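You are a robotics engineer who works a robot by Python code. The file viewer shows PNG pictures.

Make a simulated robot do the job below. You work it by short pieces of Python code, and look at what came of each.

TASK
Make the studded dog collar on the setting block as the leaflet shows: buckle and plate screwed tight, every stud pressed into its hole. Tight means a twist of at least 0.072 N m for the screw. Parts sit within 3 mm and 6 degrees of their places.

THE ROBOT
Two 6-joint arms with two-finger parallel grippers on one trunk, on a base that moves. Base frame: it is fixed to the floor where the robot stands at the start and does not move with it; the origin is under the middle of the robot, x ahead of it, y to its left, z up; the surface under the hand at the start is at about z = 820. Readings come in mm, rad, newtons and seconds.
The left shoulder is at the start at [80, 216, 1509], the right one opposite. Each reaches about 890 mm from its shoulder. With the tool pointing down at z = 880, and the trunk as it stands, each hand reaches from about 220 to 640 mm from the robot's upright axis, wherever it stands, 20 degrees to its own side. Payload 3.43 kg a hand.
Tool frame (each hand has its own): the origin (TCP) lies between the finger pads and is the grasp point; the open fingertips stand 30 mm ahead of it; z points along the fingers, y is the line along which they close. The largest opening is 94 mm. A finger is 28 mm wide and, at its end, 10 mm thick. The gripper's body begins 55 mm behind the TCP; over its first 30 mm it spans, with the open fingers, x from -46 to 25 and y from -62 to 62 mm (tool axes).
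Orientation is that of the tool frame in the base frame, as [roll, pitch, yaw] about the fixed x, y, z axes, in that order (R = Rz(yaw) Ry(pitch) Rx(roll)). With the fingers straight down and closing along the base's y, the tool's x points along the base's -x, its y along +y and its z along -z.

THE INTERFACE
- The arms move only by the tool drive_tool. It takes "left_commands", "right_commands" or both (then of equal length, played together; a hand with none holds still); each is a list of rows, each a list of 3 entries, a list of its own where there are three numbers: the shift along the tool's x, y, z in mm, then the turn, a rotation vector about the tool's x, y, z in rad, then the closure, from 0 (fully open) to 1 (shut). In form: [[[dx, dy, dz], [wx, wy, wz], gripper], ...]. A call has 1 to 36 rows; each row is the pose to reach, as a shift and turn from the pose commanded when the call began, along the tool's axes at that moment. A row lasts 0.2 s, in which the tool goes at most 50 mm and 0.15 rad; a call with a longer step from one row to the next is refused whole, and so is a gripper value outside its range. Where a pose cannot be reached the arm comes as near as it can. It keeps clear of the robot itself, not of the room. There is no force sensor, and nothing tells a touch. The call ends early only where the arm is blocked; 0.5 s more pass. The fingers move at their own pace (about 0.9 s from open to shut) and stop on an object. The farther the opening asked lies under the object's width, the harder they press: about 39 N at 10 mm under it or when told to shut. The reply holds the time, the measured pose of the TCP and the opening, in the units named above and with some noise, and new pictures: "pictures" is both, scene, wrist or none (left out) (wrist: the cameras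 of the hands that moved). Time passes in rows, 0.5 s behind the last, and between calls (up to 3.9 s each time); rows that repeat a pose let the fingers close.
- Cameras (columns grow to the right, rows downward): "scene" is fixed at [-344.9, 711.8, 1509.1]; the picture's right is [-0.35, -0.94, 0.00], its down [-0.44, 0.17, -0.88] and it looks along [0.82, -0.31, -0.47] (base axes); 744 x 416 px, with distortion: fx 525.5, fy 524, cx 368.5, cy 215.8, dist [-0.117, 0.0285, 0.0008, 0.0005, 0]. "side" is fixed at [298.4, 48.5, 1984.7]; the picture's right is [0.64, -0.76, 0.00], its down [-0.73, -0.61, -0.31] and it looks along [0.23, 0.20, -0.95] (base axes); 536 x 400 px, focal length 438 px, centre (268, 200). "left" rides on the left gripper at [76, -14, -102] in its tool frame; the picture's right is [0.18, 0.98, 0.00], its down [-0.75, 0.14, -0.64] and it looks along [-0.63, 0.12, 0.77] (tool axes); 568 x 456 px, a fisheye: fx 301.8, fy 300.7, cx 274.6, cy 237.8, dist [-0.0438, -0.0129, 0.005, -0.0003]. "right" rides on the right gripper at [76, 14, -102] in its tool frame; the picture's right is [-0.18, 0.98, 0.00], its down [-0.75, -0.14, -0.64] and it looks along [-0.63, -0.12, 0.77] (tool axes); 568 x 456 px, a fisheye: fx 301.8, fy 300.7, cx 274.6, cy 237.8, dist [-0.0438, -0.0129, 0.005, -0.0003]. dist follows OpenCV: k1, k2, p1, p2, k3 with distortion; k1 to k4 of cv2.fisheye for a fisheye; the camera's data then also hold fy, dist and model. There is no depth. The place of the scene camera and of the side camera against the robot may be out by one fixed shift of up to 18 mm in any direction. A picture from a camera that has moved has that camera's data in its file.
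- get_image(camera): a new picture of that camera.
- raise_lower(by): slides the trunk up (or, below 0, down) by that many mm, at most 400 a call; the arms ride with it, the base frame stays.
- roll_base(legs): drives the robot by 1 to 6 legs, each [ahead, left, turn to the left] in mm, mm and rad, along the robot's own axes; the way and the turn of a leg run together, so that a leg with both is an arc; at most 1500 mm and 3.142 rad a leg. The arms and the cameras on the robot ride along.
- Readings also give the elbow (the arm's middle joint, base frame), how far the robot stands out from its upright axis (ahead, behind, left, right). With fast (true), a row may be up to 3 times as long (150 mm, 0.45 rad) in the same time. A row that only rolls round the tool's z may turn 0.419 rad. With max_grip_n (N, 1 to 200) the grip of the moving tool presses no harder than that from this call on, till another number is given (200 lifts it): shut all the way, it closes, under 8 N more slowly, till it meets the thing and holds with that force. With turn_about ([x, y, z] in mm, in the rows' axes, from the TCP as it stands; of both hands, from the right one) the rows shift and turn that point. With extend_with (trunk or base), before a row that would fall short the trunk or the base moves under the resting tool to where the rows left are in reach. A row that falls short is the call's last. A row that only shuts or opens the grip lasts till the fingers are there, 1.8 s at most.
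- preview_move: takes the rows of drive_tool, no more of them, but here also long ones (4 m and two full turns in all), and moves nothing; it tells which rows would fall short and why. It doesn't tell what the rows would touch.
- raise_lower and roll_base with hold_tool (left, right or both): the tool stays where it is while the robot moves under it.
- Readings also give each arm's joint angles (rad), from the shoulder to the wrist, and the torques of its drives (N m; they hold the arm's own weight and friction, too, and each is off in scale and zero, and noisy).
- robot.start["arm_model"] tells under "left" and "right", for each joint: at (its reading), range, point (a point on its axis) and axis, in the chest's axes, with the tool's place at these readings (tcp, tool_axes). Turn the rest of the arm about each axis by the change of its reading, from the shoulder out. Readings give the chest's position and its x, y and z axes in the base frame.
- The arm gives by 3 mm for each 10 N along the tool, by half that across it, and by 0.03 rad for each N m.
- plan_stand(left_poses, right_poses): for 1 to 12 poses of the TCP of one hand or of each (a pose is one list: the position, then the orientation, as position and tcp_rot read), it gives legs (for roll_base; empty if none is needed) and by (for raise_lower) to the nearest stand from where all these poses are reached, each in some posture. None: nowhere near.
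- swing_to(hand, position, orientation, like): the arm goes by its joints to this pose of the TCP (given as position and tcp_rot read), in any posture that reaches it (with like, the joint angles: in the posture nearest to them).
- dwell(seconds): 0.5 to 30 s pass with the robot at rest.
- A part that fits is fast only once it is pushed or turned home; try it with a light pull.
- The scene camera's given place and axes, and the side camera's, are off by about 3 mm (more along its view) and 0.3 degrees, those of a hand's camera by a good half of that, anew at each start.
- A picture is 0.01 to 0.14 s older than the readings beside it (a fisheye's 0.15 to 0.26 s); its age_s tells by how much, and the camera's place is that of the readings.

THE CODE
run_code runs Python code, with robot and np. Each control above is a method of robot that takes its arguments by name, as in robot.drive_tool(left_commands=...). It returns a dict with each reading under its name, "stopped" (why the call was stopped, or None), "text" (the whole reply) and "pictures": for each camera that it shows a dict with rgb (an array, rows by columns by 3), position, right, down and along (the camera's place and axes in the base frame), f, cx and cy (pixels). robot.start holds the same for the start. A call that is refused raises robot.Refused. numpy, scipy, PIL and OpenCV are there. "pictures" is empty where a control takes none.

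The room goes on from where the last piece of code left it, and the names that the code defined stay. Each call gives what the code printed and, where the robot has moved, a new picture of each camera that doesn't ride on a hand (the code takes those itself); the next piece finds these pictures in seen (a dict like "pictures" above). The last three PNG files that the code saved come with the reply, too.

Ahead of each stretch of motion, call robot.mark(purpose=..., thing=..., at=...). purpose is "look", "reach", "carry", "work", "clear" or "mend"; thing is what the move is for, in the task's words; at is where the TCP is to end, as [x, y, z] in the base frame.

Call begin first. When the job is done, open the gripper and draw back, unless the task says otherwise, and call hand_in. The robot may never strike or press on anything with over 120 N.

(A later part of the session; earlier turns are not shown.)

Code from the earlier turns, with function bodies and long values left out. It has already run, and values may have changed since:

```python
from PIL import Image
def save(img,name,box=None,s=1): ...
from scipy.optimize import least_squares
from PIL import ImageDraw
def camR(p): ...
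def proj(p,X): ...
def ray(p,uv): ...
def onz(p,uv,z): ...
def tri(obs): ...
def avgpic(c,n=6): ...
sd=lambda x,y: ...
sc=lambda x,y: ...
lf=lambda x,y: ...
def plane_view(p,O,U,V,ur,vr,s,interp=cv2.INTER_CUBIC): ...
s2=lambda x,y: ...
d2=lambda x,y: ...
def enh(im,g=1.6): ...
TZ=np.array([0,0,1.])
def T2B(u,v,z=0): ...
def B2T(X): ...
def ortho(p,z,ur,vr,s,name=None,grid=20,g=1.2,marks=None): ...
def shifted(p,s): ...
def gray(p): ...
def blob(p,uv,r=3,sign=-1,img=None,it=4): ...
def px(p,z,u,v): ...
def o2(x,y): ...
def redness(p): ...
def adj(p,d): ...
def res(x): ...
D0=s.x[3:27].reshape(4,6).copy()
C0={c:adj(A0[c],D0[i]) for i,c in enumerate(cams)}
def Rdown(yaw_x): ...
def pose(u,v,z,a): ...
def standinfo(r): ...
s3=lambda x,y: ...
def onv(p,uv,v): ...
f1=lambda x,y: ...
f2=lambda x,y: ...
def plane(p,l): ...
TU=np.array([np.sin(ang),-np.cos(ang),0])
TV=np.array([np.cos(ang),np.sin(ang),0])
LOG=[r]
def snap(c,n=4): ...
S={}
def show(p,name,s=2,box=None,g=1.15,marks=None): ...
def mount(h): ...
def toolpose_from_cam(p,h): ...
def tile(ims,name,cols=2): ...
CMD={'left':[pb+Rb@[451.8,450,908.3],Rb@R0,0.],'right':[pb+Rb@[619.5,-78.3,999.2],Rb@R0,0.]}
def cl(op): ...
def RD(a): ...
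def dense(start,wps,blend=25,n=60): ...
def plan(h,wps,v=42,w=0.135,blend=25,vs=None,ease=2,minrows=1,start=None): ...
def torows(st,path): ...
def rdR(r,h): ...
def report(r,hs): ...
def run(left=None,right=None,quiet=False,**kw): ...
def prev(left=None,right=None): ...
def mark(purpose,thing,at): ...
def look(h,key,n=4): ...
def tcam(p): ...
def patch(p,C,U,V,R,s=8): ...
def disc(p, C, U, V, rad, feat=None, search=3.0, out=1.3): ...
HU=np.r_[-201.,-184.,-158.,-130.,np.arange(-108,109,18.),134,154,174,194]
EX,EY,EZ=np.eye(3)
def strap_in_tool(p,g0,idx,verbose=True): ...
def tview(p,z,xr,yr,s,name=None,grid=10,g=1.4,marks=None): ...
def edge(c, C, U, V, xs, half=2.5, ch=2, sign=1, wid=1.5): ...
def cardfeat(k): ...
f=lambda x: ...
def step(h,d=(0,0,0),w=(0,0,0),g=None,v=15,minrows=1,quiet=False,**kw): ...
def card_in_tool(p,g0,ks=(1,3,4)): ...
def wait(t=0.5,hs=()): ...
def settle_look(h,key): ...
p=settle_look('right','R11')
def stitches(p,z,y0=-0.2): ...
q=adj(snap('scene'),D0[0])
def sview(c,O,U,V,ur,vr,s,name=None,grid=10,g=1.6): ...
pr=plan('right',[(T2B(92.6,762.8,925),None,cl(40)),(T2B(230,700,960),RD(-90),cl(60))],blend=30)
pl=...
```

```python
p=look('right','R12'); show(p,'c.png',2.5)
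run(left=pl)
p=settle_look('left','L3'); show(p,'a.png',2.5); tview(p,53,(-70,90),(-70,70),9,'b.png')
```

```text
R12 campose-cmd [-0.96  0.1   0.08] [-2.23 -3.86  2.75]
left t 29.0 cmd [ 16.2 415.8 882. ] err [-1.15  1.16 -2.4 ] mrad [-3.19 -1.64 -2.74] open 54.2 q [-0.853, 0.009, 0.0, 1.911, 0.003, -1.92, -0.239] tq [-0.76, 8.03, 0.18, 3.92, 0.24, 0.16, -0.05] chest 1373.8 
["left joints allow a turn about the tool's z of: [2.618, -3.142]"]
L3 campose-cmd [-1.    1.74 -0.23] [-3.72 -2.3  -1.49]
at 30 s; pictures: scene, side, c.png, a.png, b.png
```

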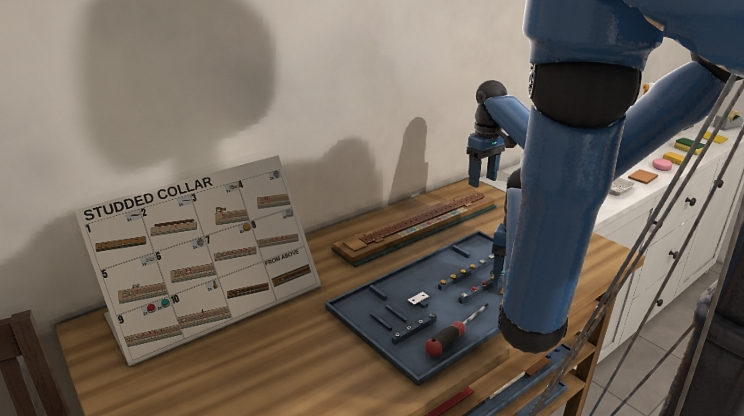

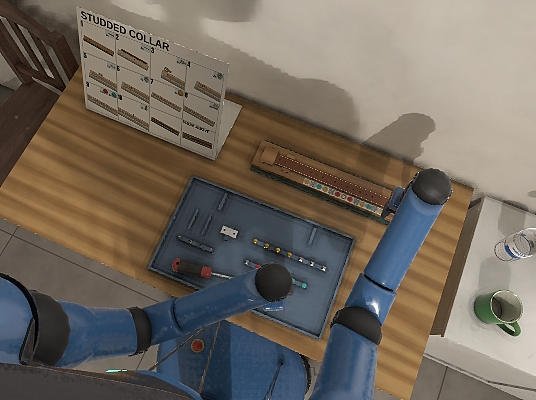

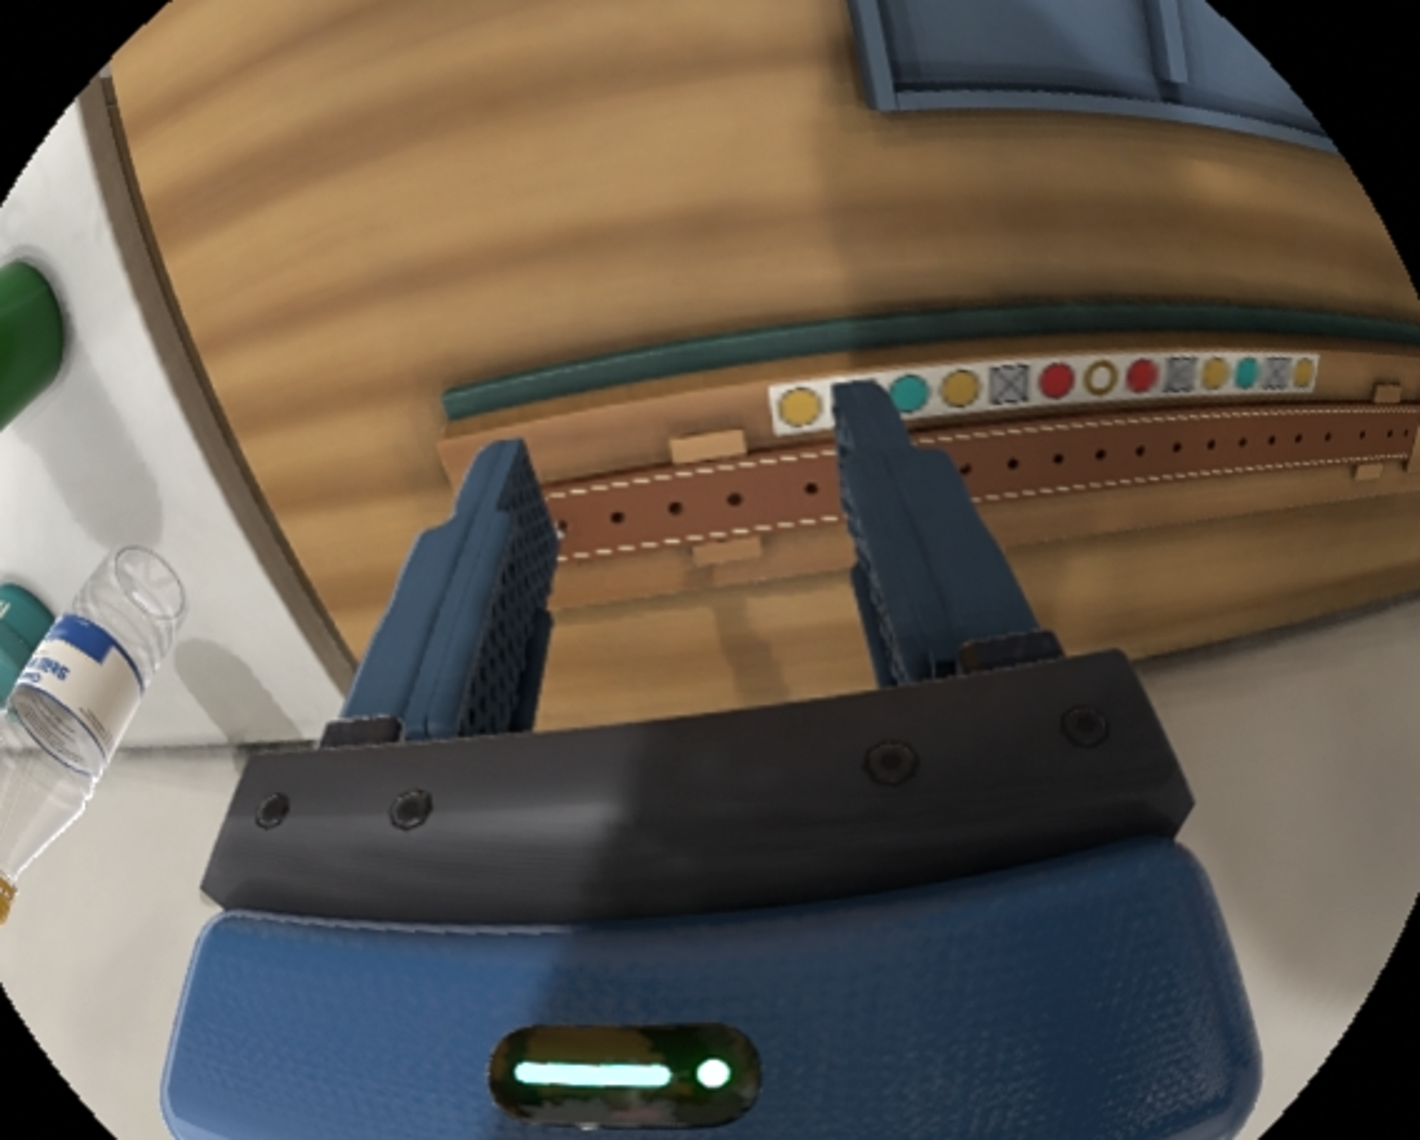

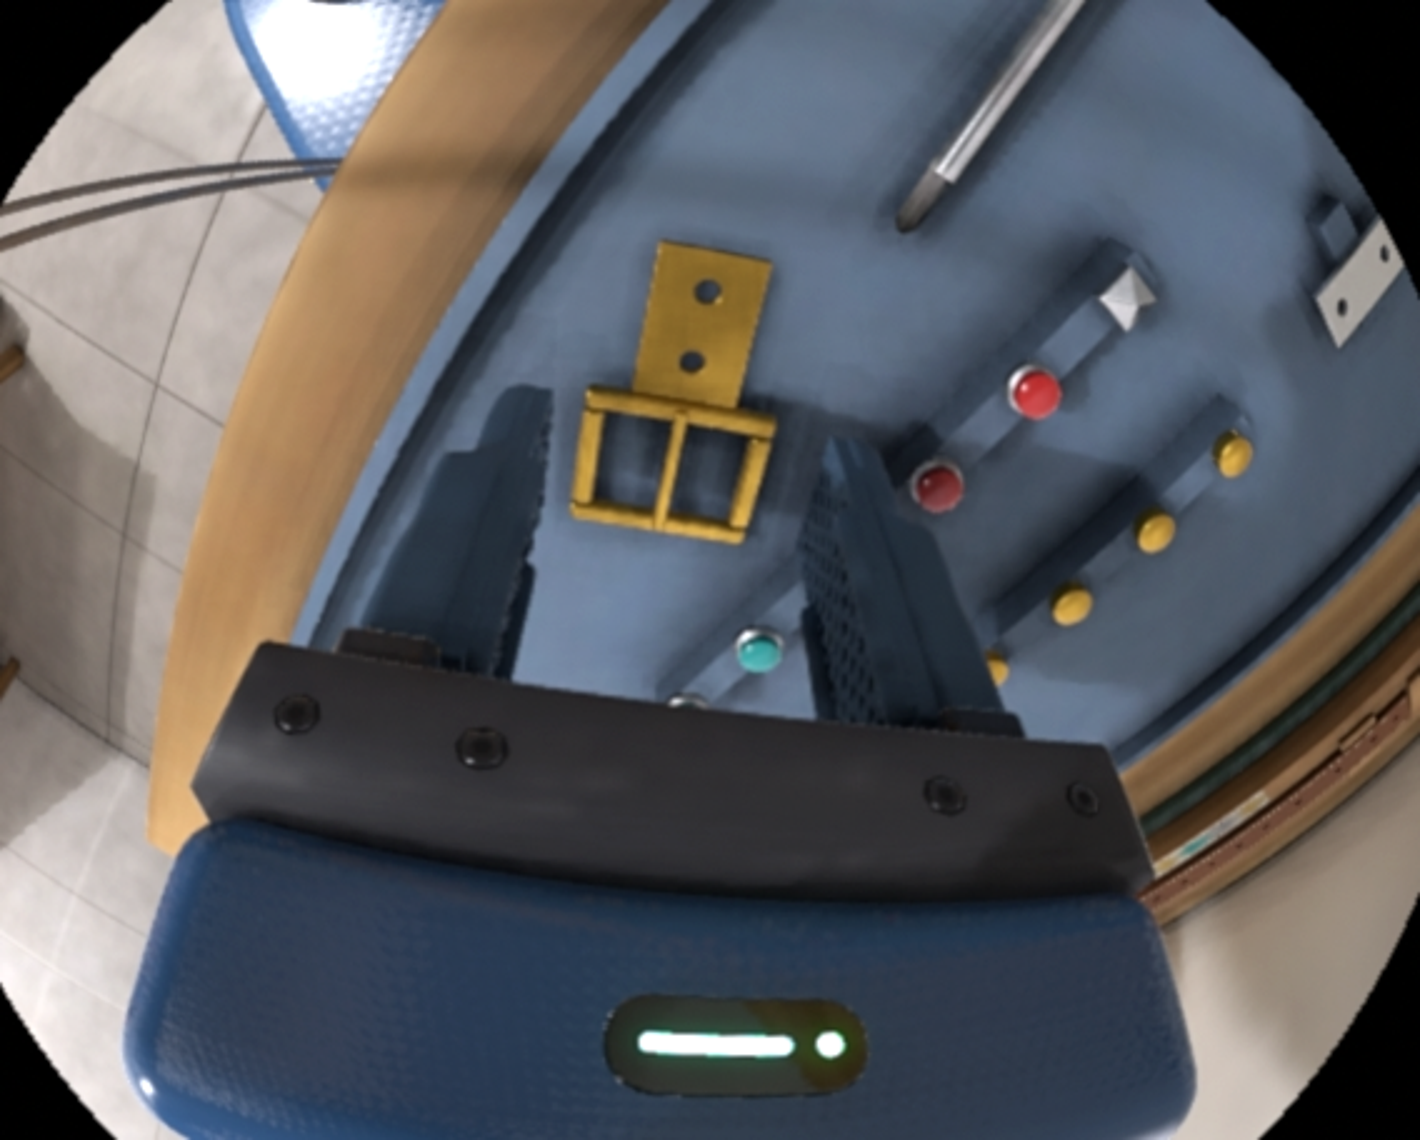

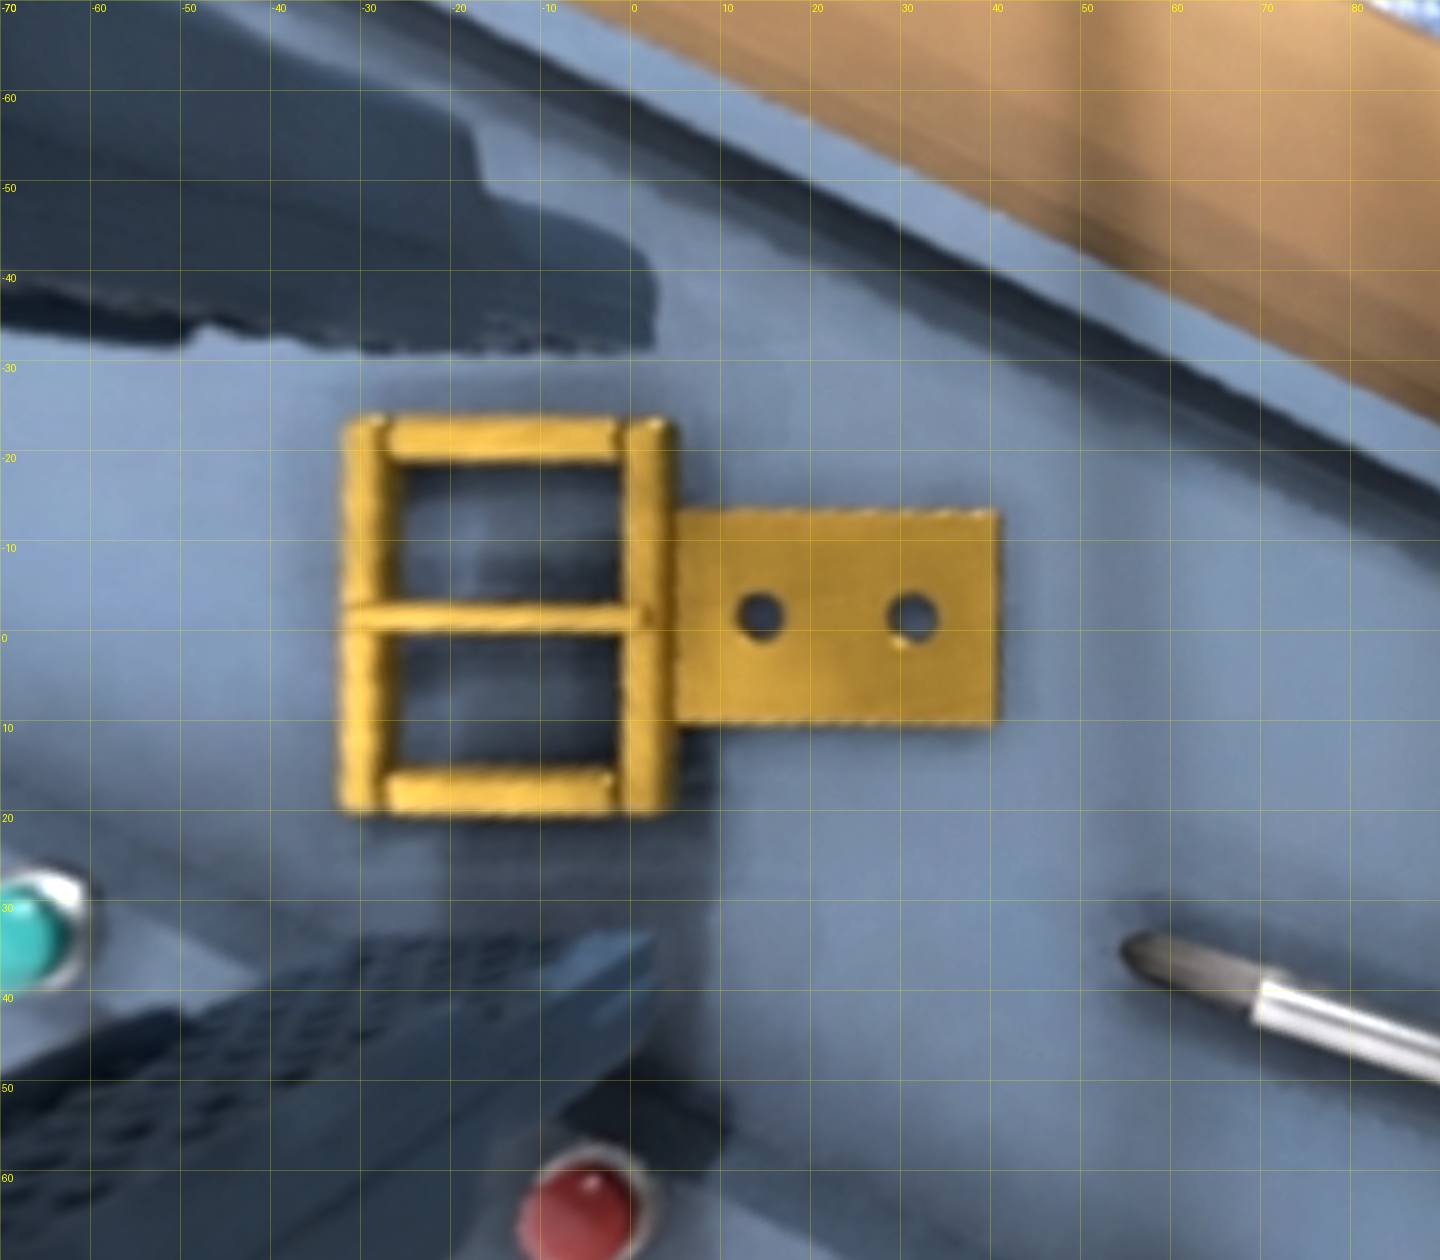

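```python
def buckle_in_tool(p,g0,z):
    c=tcam(p); H=[]
    for dx in(0,17):
        H.append(disc(c,[g0[0]+dx,g0[1],z],EX,EY,2.75,lambda a:-a[...,0],search=3,out=1.2))
    H=np.array(H); sp=np.linalg.norm(H[1]-H[0])
    e1=edge(c,[0,H[:,1].mean()-12,z],EX,EY,np.arange(H[0,0]-5,H[1,0]+7,2.),ch=[1,0,-1],sign=1,half=2,wid=1)
    e2=edge(c,[0,H[:,1].mean()+12,z],EX,EY,np.arange(H[0,0]-5,H[1,0]+7,2.),ch=[1,0,-1],sign=-1,half=2,wid=1)
    print('buckle',H[0],H[1],'spacing %.2f width %.2f'%(sp,24+e2[:,1].mean()-e1[:,1].mean()),'slopes',np.polyfit(e1[:,0],e1[:,1],1)[0]*1000,np.polyfit(e2[:,0],e2[:,1],1)[0]*1000); return H
buckle_in_tool(S['L3'],[14.5,-1.5],53.5)
step('left',(0,-0.4,25.5),g=cl(52),v=14)
p=settle_look('left','L4'); report(LOG[-1],['left']); buckle_in_tool(p,[14.5,-1.1],28); tview(p,28,(-70,90),(-70,70),9,'b.png')
```

```text
buckle [14.3  -1.59 53.5 ] [31.29 -1.47 53.5 ] spacing 16.99 width 23.93 slopes 6.030231133802451 7.640008377935134
left t 30.7 cmd [ 16.38 415.44 856.5 ] err [-1.31 -0.16  0.4 ] mrad [ 0.39 -2.05  0.26] open 52.5 q [-0.859, -0.003, 0.0, 1.848, 0.0, -1.845, -0.236] tq [-1.23, 6.86, 0.24, 3.51, 0.28, 0.41, 0.04] chest 1373.8 
["left joints allow a turn about the tool's z of: [2.618, -3.142]"]
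L4 campose-cmd [-2.09  1.11  0.88] [ 0.85 -0.67 -1.7 ]
left t 31.2 cmd [ 16.38 415.44 856.5 ] err [-1.28 -0.06  0.4 ] mrad [ 0.39 -2.05  0.26] open 52.5 q [-0.859, -0.003, 0.0, 1.848, 0.0, -1.845, -0.236] tq [-1.07, 6.57, 0.05, 3.77, 0.31, 0.31, 0.06] chest 1373.8 
buckle [15.21 -0.91 28.  ] [31.8  -0.78 28.  ] spacing 16.60 width 23.56 slopes 8.925694881702194 8.822416806866705
at 31 s; pictures: scene, side, b.png
```

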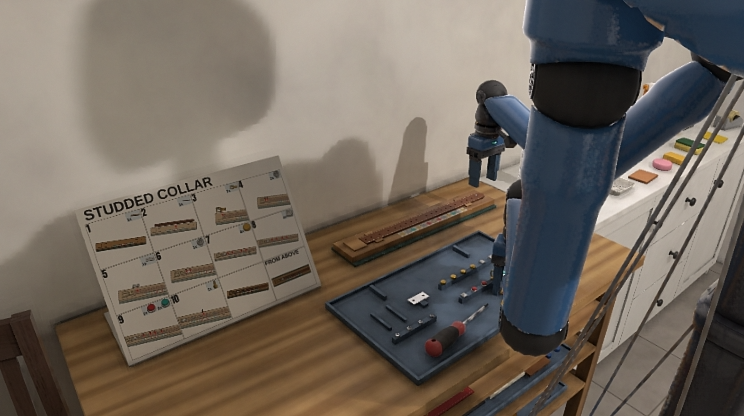

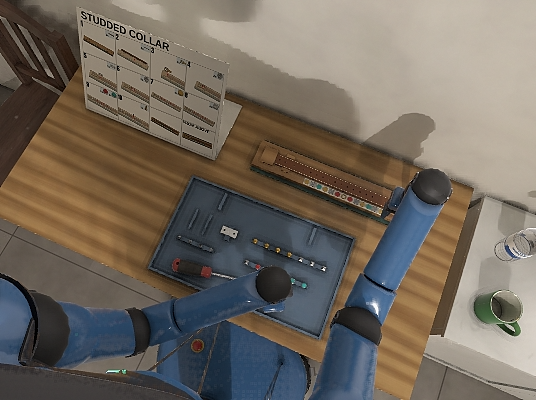

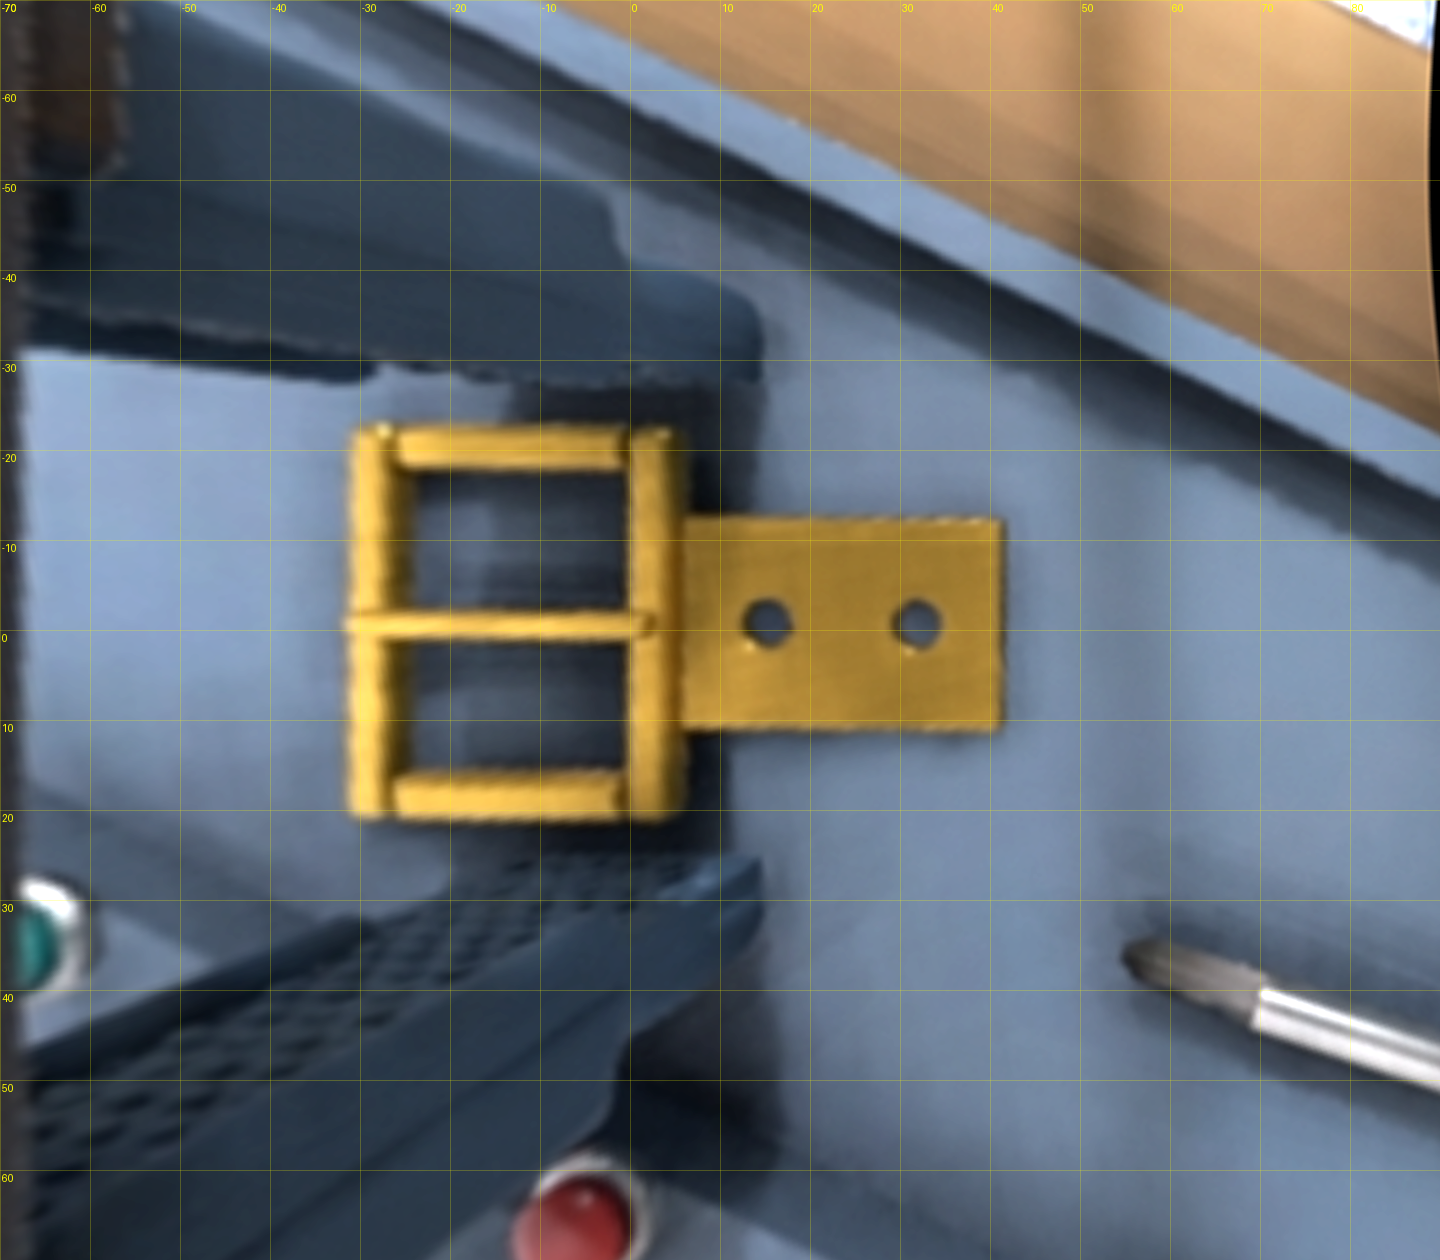

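```python
step('left',(0,0,1.5))
p=settle_look('left','L5'); report(LOG[-1],['left']); buckle_in_tool(p,[15,-1.1],28)
q=adj(snap('scene'),D0[0]); show(q,'b.png',10,(440,240,540,330),1.8)
```

```text
left t 31.7 cmd [ 16.38 415.44 855.  ] err [-1.28 -0.06  1.9 ] mrad [ 0.39 -2.05  0.26] open 52.5 q [-0.857, -0.003, 0.0, 1.848, 0.0, -1.845, -0.236] tq [-1.22, 5.57, 0.34, 1.28, 0.44, 0.68, 0.0] chest 1372.5 
["left joints allow a turn about the tool's z of: [2.618, -3.142]"]
L5 campose-cmd [-2.08  1.12  2.39] [ 0.9  -0.75 -1.65]
left t 32.2 cmd [ 16.38 415.44 855.  ] err [-1.28 -0.06  1.9 ] mrad [ 0.39 -2.05  0.26] open 52.5 q [-0.857, -0.003, 0.0, 1.848, 0.0, -1.845, -0.236] tq [-1.27, 5.66, -0.13, 2.1, 0.41, 0.57, 0.03] chest 1372.4 
buckle [15.28 -1.03 28.  ] [31.85 -0.87 28.  ] spacing 16.57 width 23.58 slopes 6.718357673401302 7.907521970087751
at 32 s; pictures: scene, side, b.png
```

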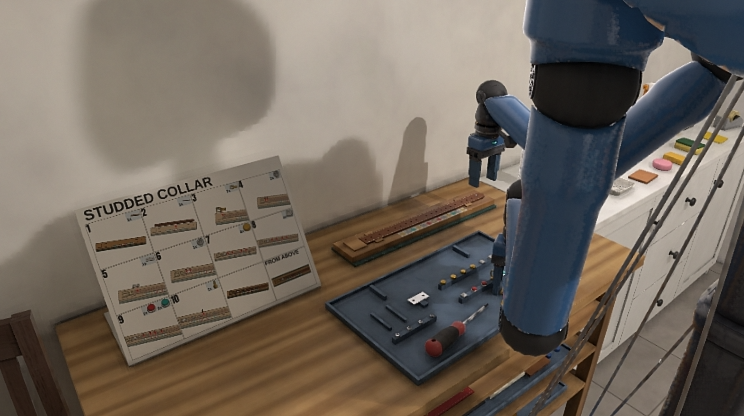

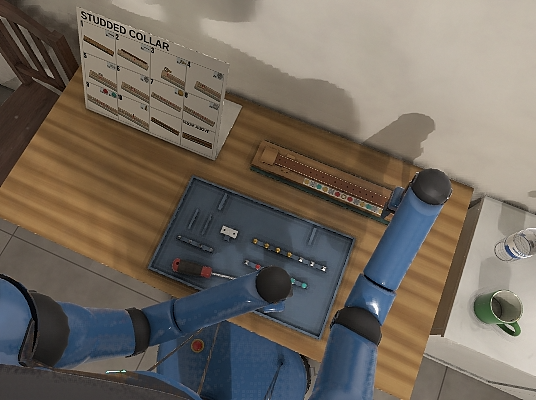

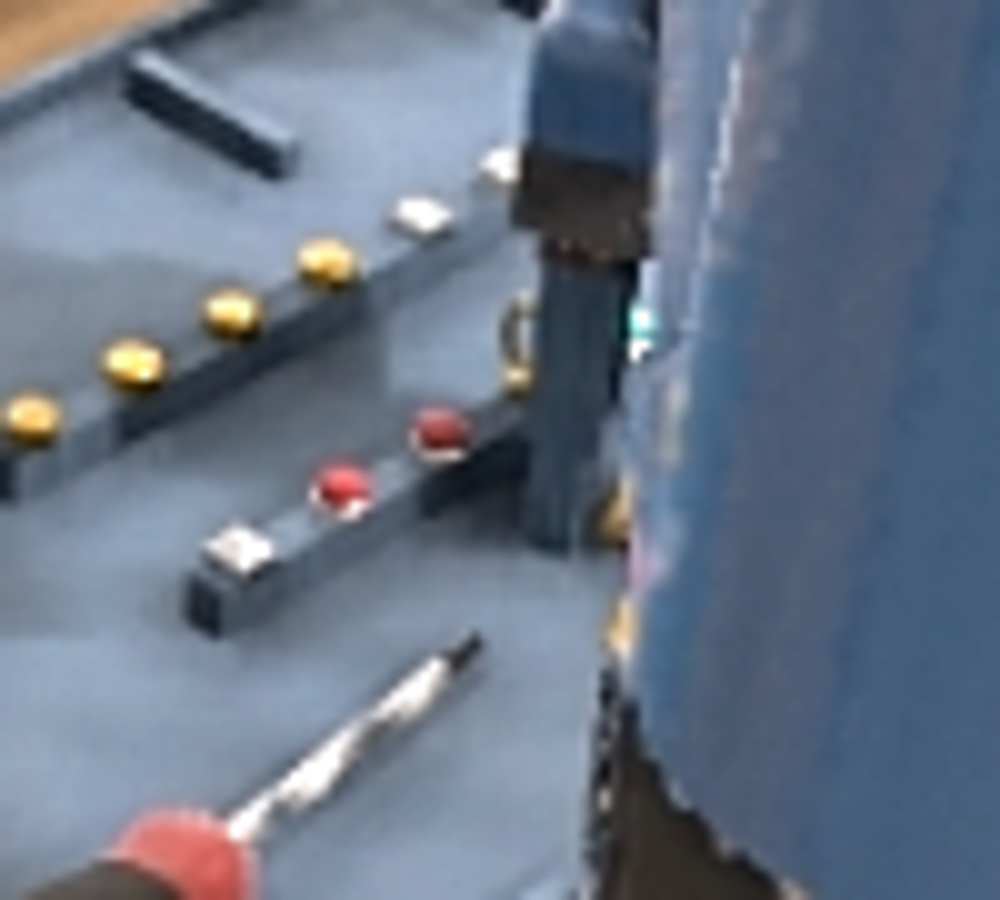

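```python
step('left',(0,0,-3.0),quiet=True)
run(left=[[CMD['left'][0],CMD['left'][1],cl(30)]])
p=settle_look('left','L6'); buckle_in_tool(p,[14,-1.1],30.4)
mark('carry','buckle',T2B(-124,762,880))
pl=plan('left',[(T2B(16.4,415.4,902),RD(207.3),None),(T2B(-100,470,903),RD(250),None),(T2B(-124,762,915),RD(360),None),(T2B(-124,762,892),RD(360),None)],blend=[8,70,20],vs=[25,40,42,20])
prev(left=pl)
print(np.array([np.r_[B2T(q[0]),np.degrees(np.arctan2(q[1][:,0]@TV,q[1][:,0]@TU))] for q in pl]))
tview(p,30.4,(-70,90),(-70,70),9,'b.png')
```

```text
["left joints allow a turn about the tool's z of: [2.618, -3.142]"]
left t 33.6 cmd [ 16.38 415.44 858.  ] err [ 0.04  1.21 -1.8 ] mrad [-1.39 -2.97  0.26] open 43.1 q [-0.859, -0.002, 0.0, 1.848, 0.002, -1.847, -0.234] tq [-1.26, 7.88, -0.16, 4.66, 0.31, 0.1, 0.02] chest 1373.3 
["left joints allow a turn about the tool's z of: [2.618, -3.142]"]
L6 campose-cmd [ 0.15 -0.37 -0.38] [-1.94 -0.22  0.95]
buckle [14.88 -0.7  30.4 ] [31.8  -0.54 30.4 ] spacing 16.92 width 23.97 slopes 2.676038736112131 8.5264013760591
preview 25 rows: every row is in reach
[[  16.39  415.43  867.65 -152.7 ]
 [  16.39  415.42  886.95 -152.7 ]
 [   7.49  419.58  902.08 -149.43]
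 [ -12.86  429.12  902.25 -141.97]
 [ -33.2   438.67  902.43 -134.5 ]
 [ -53.02  448.64  902.63 -127.04]
 [ -69.9   460.98  902.96 -119.58]
 [ -83.59  475.91  903.43 -112.11]
 [ -92.85  490.93  903.96 -104.65]
 [ -99.36  506.8   904.55  -97.18]
 [-103.74  524.38  905.24  -89.72]
 [-106.05  543.64  906.03  -82.26]
 [-107.68  563.46  906.84  -74.79]
 [-109.31  583.27  907.65  -67.33]
 [-110.94  603.08  908.47  -59.87]
 [-112.57  622.9   909.28  -52.4 ]
 [-114.2   642.71  910.1   -44.94]
 [-115.82  662.52  910.91  -37.47]
 [-117.45  682.33  911.73  -30.01]
 [-119.08  702.15  912.54  -22.55]
 [-120.71  721.96  913.35  -15.08]
 [-122.34  741.77  914.17   -7.62]
 [-123.57  756.79  910.91   -0.16]
 [-124.    762.    898.89   -0.  ]
 [-124.    762.    892.     -0.  ]]
at 34 s; pictures: scene, side, b.png
```

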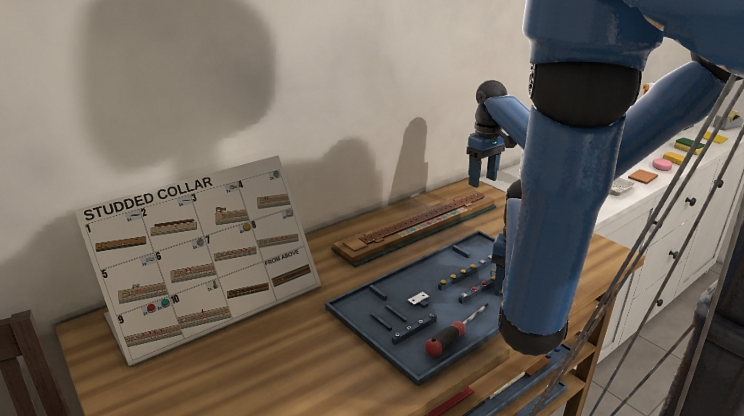

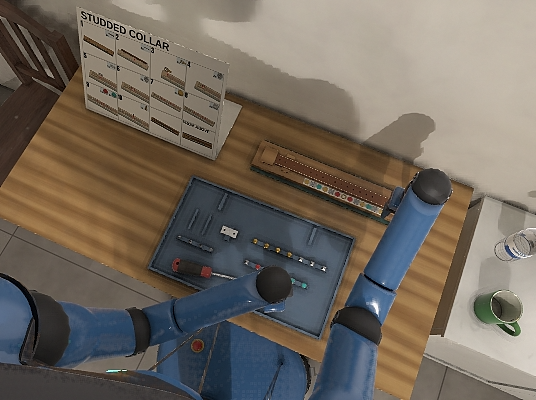

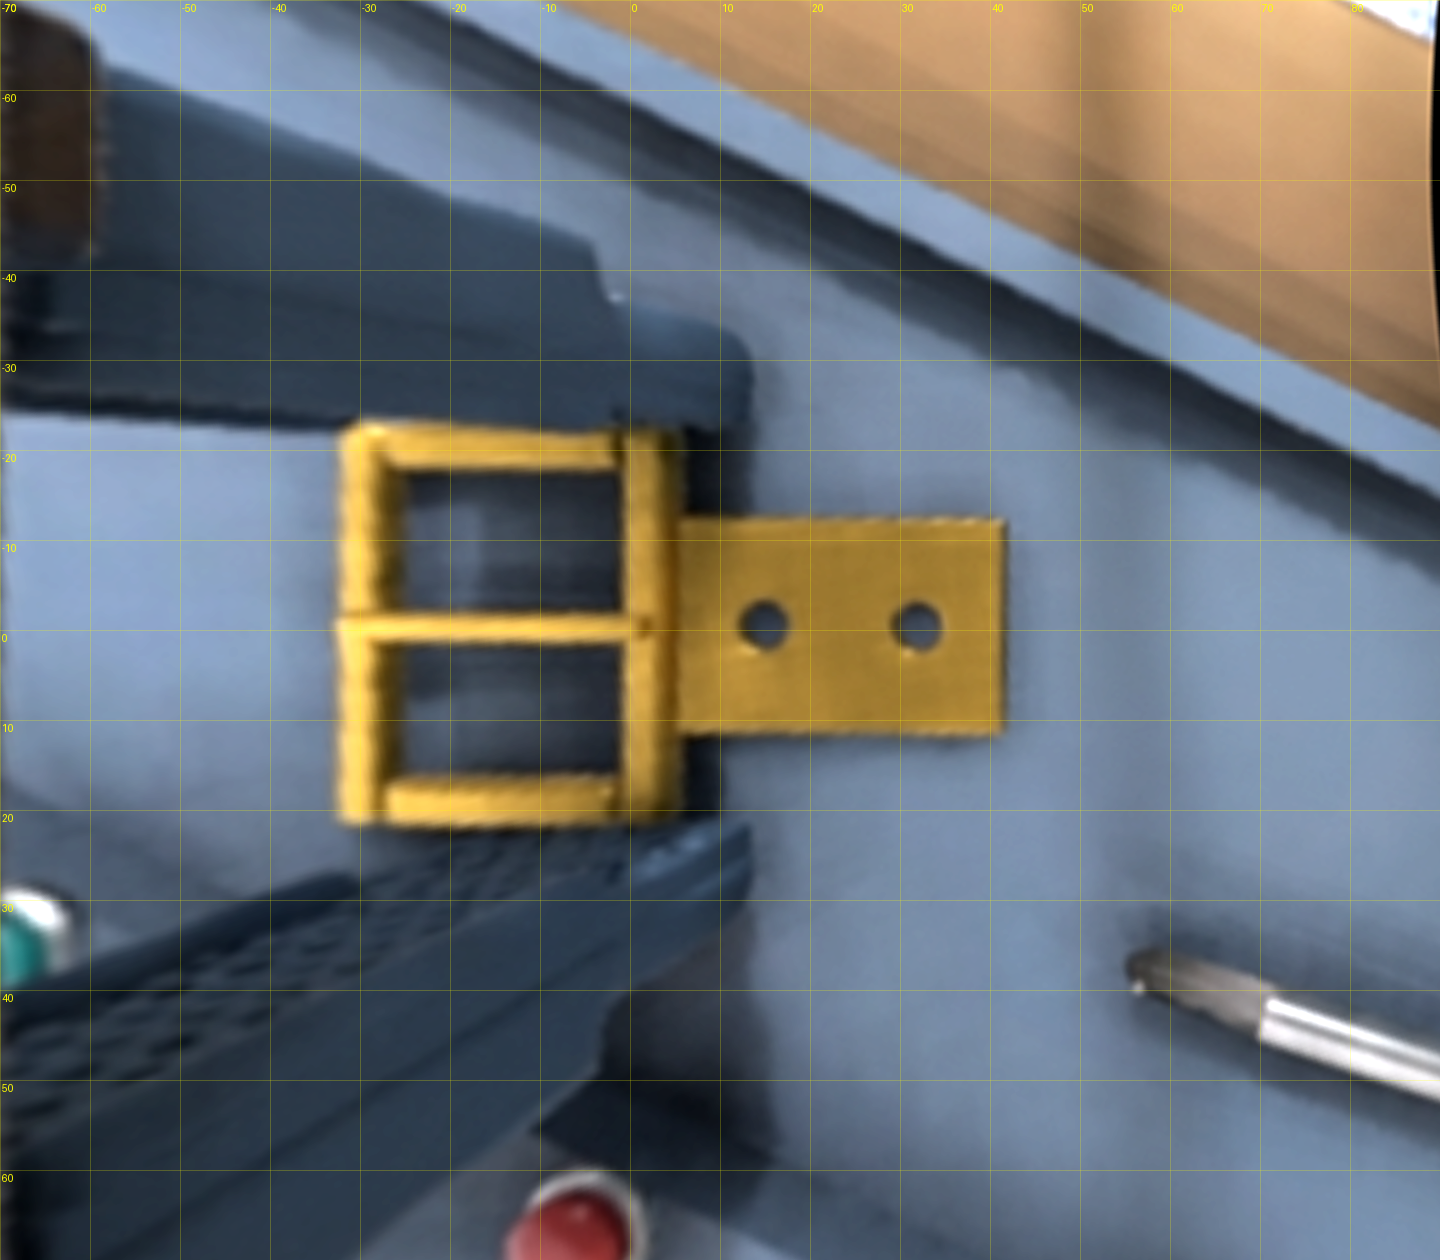

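```python
pl=plan('left',[(T2B(16.4,415.4,902),RD(207.3),None),(T2B(-100,470,903),RD(250),None),(T2B(-125,761.5,912),RD(360),None),(T2B(-125,761.5,891),RD(360),None)],blend=[8,70,20],vs=[25,40,42,20])
run(left=pl)
p=settle_look('left','L7'); buckle_in_tool(p,[14.9,-0.6],30.4); show(p,'a.png',2.5); tview(p,43,(-70,100),(-55,55),10,'b.png')
```

```text
left t 39.5 cmd [-125.   761.5  891. ] err [-1.13  0.59 -2.7 ] mrad [4.59 0.01 3.33] open 43.1 q [-0.213, 0.735, 0.0, 0.841, -0.002, -1.573, 1.789] tq [-0.68, 19.67, 0.43, 4.7, 0.32, 0.14, -0.11] chest 1373.3 
["left joints allow a turn about the tool's z of: [4.712, -1.222]"]
L7 campose-cmd [-0.98  2.5  -1.88] [3.03 2.18 4.51]
buckle [15.18 -0.69 30.4 ] [32.09 -0.57 30.4 ] spacing 16.92 width 24.13 slopes 9.057556289541566 11.900850467541266
at 40 s; pictures: scene, side, a.png, b.png
```

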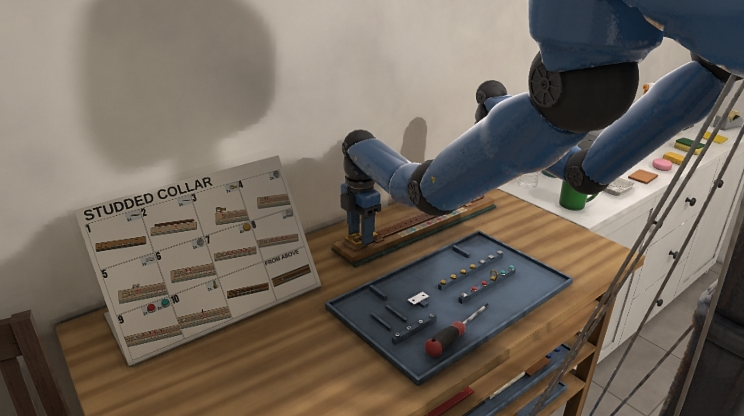

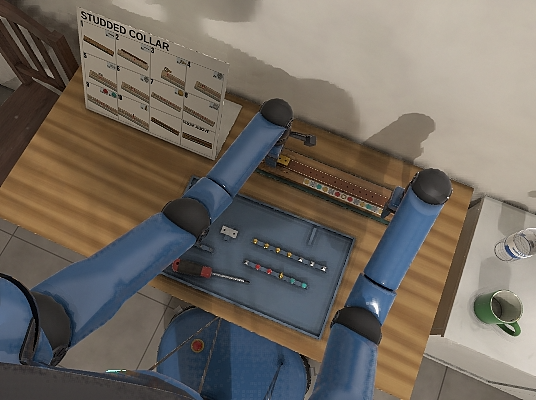

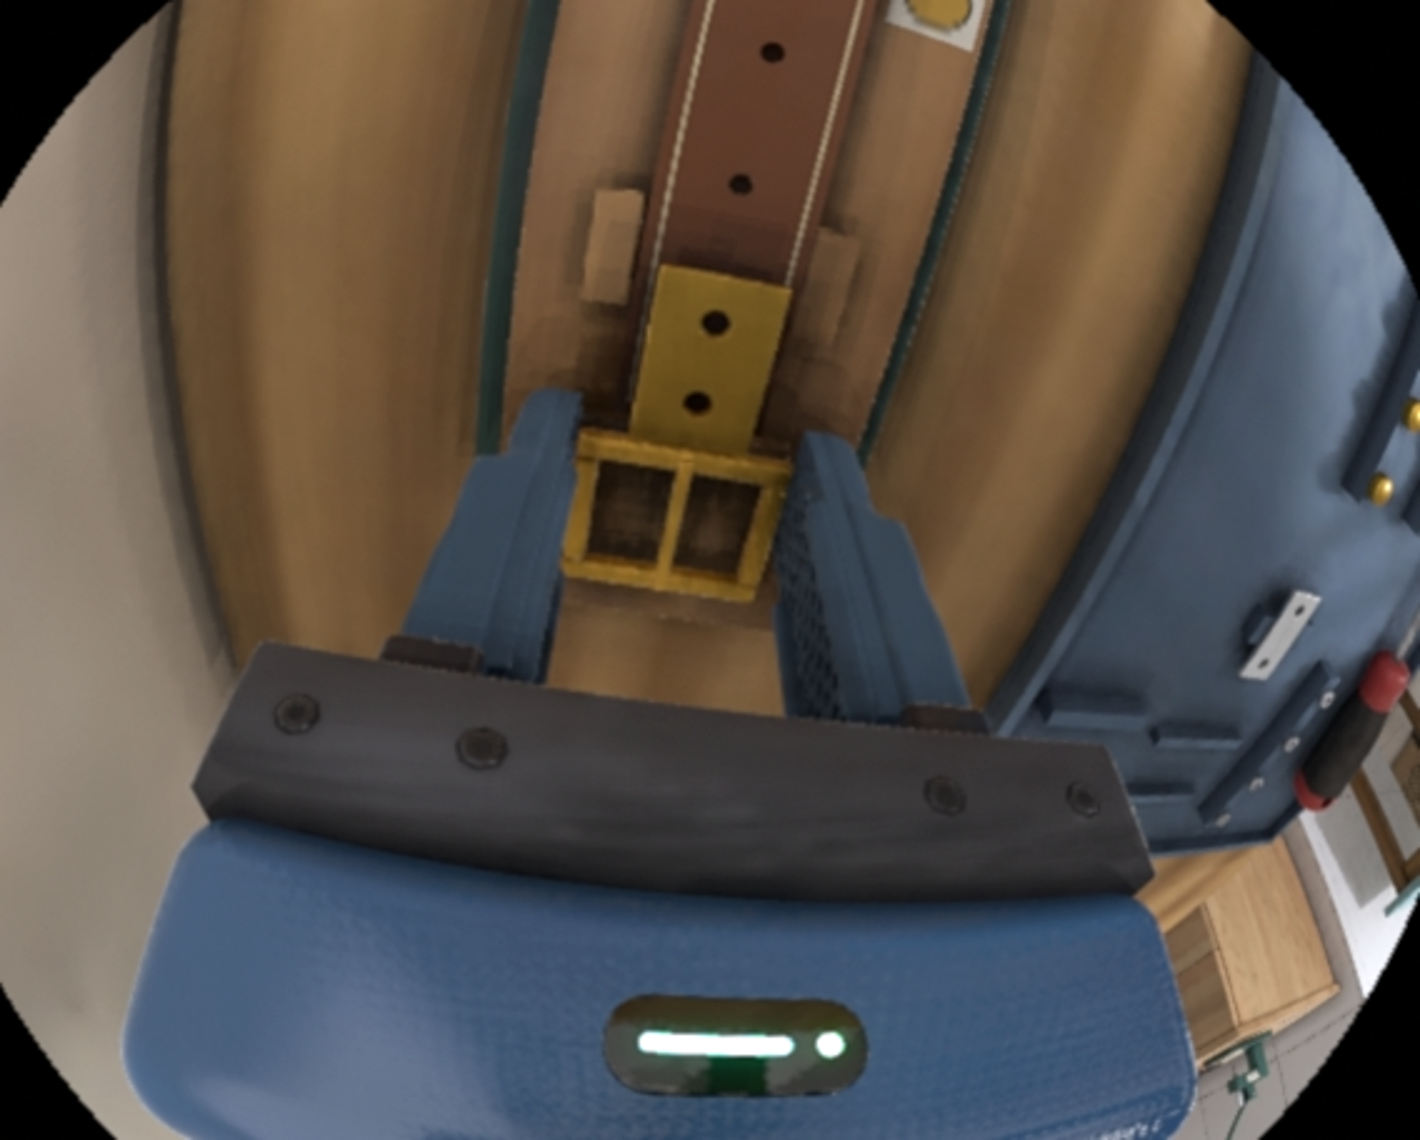

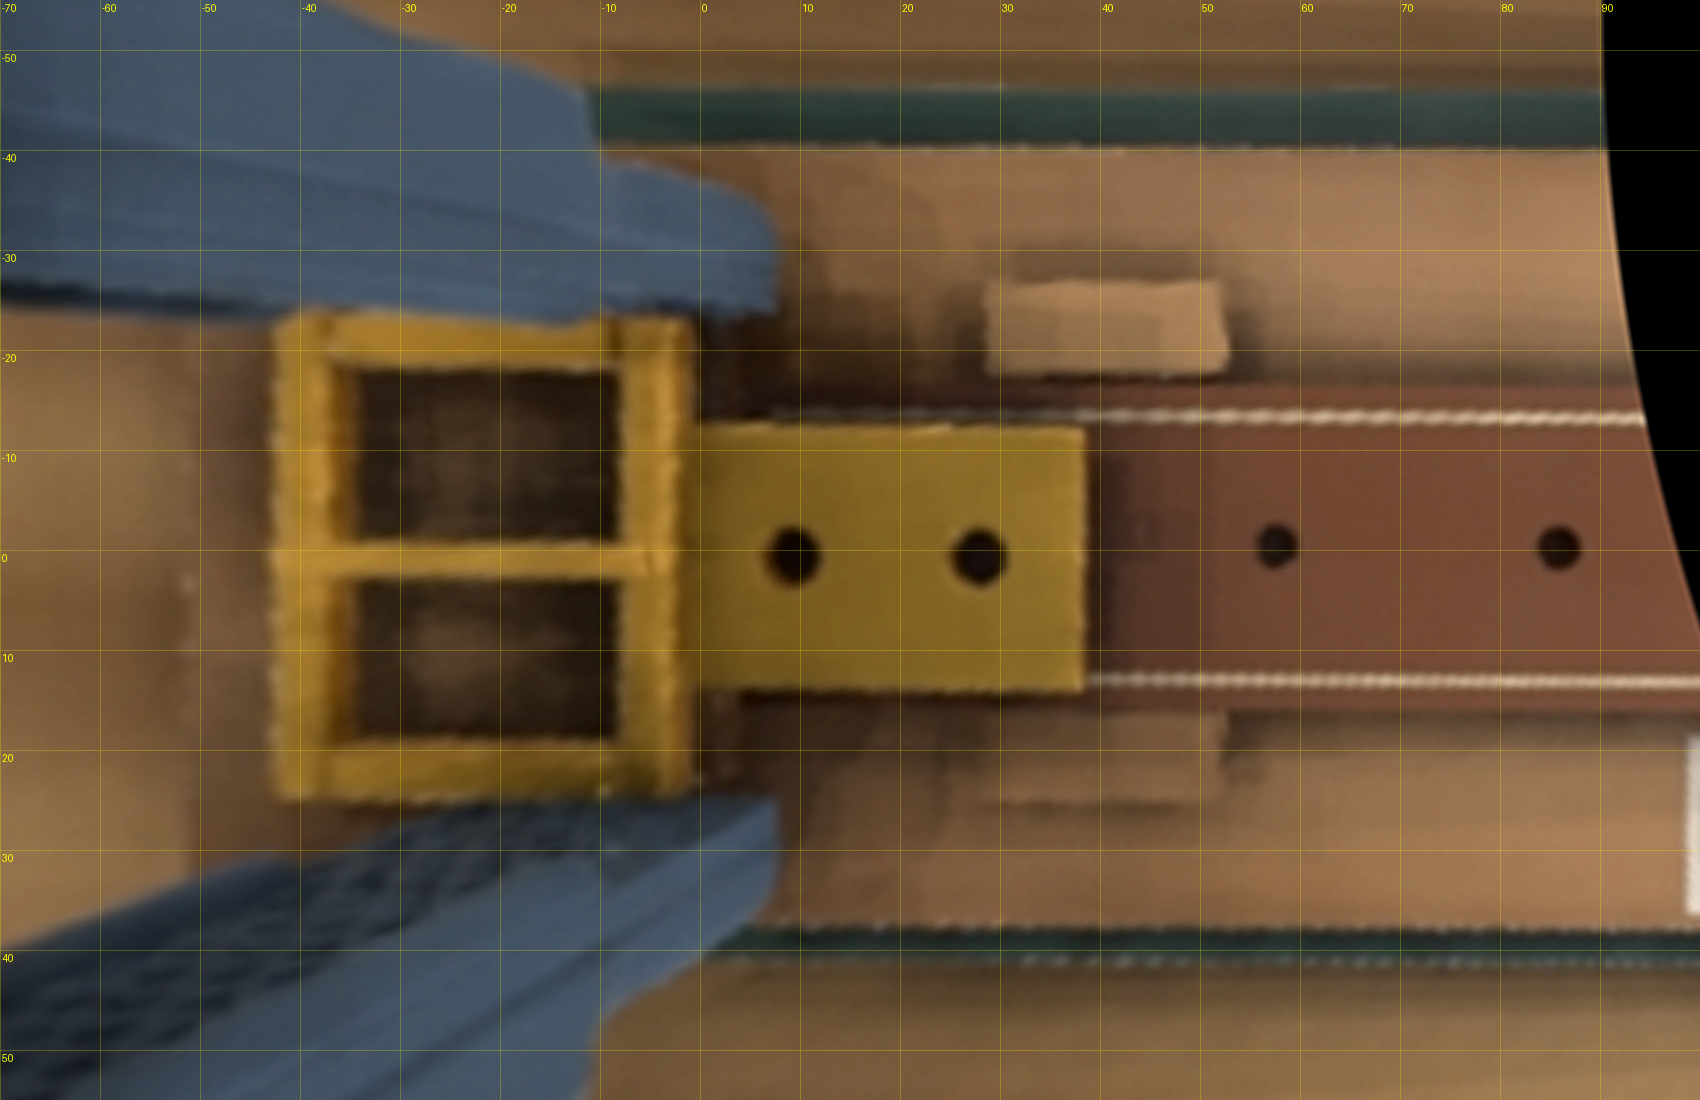

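```python
def tilt_est(p):
    # base z axis in the tool frame, from the two readings
    h=p['cam']; t,R=toolpose_from_cam(p,h); R2=rdR(p['read'],h)
    n=-(R.T@TZ+R2.T@TZ)/2; return n/np.linalg.norm(n)
def strap_fit(p,ref,g0,a0,idx,sx=(),verbose=True,search=3.):
    # ref hole index; g0 guess of it in tool frame; a0 angle of +u in tool xy; sx stations for the stitch lines (two lists)
    c=tcam(p); n0=tilt_est(p); x=np.r_[g0,a0,0,0.]
    def frame(x):
        n=n0+[x[4],x[5],0]; n/=np.linalg.norm(n); U=np.array([np.cos(x[3]),np.sin(x[3]),0]); U-=n*(U@n); U/=np.linalg.norm(U); return U,np.cross(n,U)
    for it in range(2):
        U,V=frame(x); ho=[];so=[]
        for i in idx:
            C=disc(c,x[:3]+(HU[i]-HU[ref])*U,U,V,2.1,search=search if it==0 else 1.)
            if C is not None: ho.append((i,proj(c,C)))
        for y,xs in zip((-13,13),sx):
            if len(xs)==0: continue
            e=edge(c,x[:3]+y*V,U,V,xs,half=2.2,ch=1,sign=0,wid=1.5)
            so+=[(y,ray(c,proj(c,x[:3]+(y+b)*V+a*U))) for a,b,w in e if w>8]
        def f(x):
            U,V=frame(x); n=np.cross(U,V); r=[(proj(c,x[:3]+(HU[i]-HU[ref])*U)-uv)/.15 for i,uv in ho]
            r=list(np.ravel(r))
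            for y,d in so:
                X=c['position']+d*((x[:3]-c['position'])@n)/(d@n); r.append(((X-x[:3])@V-y*1.001)/.1)
            return np.r_[r,x[4]/.003,x[5]/.003]
        s=least_squares(f,x,loss='soft_l1'); x=s.x
    if verbose: print('strapfit ref',ref,x[:3],'yaw',round((x[3]-a0)*1000,1),'tilt',x[4:]*1000,'holes',[i for i,_ in ho],len(so),'rms %.2f'%np.sqrt(np.mean(s.fun**2)))
    return x[:3],x[3],frame(x)
strap_fit(S['L7'],0,[14.5,-0.5,43],0,[2,3],(np.arange(28,74,3.),np.arange(28,74,3.)))
```

```text
strapfit ref 0 [14.83 -0.58 41.39] yaw 4.8 tilt [-0.1   0.42] holes [2, 3] 32 rms 0.63
at 40 s; pictures: none, as the robot has not moved
```

```python
step('left',(0,0,10.0),v=5)
p=settle_look('left','L8'); report(LOG[-1],['left']); buckle_in_tool(p,[14.9,-0.6],30.4)
strap_fit(p,0,[14.8,-0.6,32.5],0,[2,3],(np.arange(28,74,3.),np.arange(28,74,3.)))
tview(p,30.4,(-40,100),(-40,40),12,'b.png',g=2)
```

```text
left t 40.9 cmd [-125.   761.5  881. ] err [ 0.07 -0.29 -0.5 ] mrad [2.59 0.   3.33] open 43.1 q [-0.215, 0.74, 0.0, 0.801, -0.002, -1.539, 1.789] tq [-0.76, 20.31, 0.12, 4.42, 0.38, 0.13, -0.01] chest 1373.3 
["left joints allow a turn about the tool's z of: [4.712, -1.222]"]
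L8 campose-cmd [ 0.03  0.49 -0.6 ] [1.71 1.69 3.39]
left t 41.4 cmd [-125.   761.5  881. ] err [ 0.07 -0.29 -0.5 ] mrad [4.59 0.01 3.33] open 43.1 q [-0.215, 0.74, 0.0, 0.801, -0.002, -1.539, 1.791] tq [-0.95, 19.72, -0.02, 4.83, 0.3, 0.12, 0.01] chest 1373.3 
buckle [15.04 -0.64 30.4 ] [32.05 -0.51 30.4 ] spacing 17.02 width 24.02 slopes 11.437844597821883 6.0213252745643535
strapfit ref 0 [13.61 -1.08 32.15] yaw 4.7 tilt [0.04 0.47] holes [2, 3] 32 rms 0.48
at 41 s; pictures: scene, side, b.png
```

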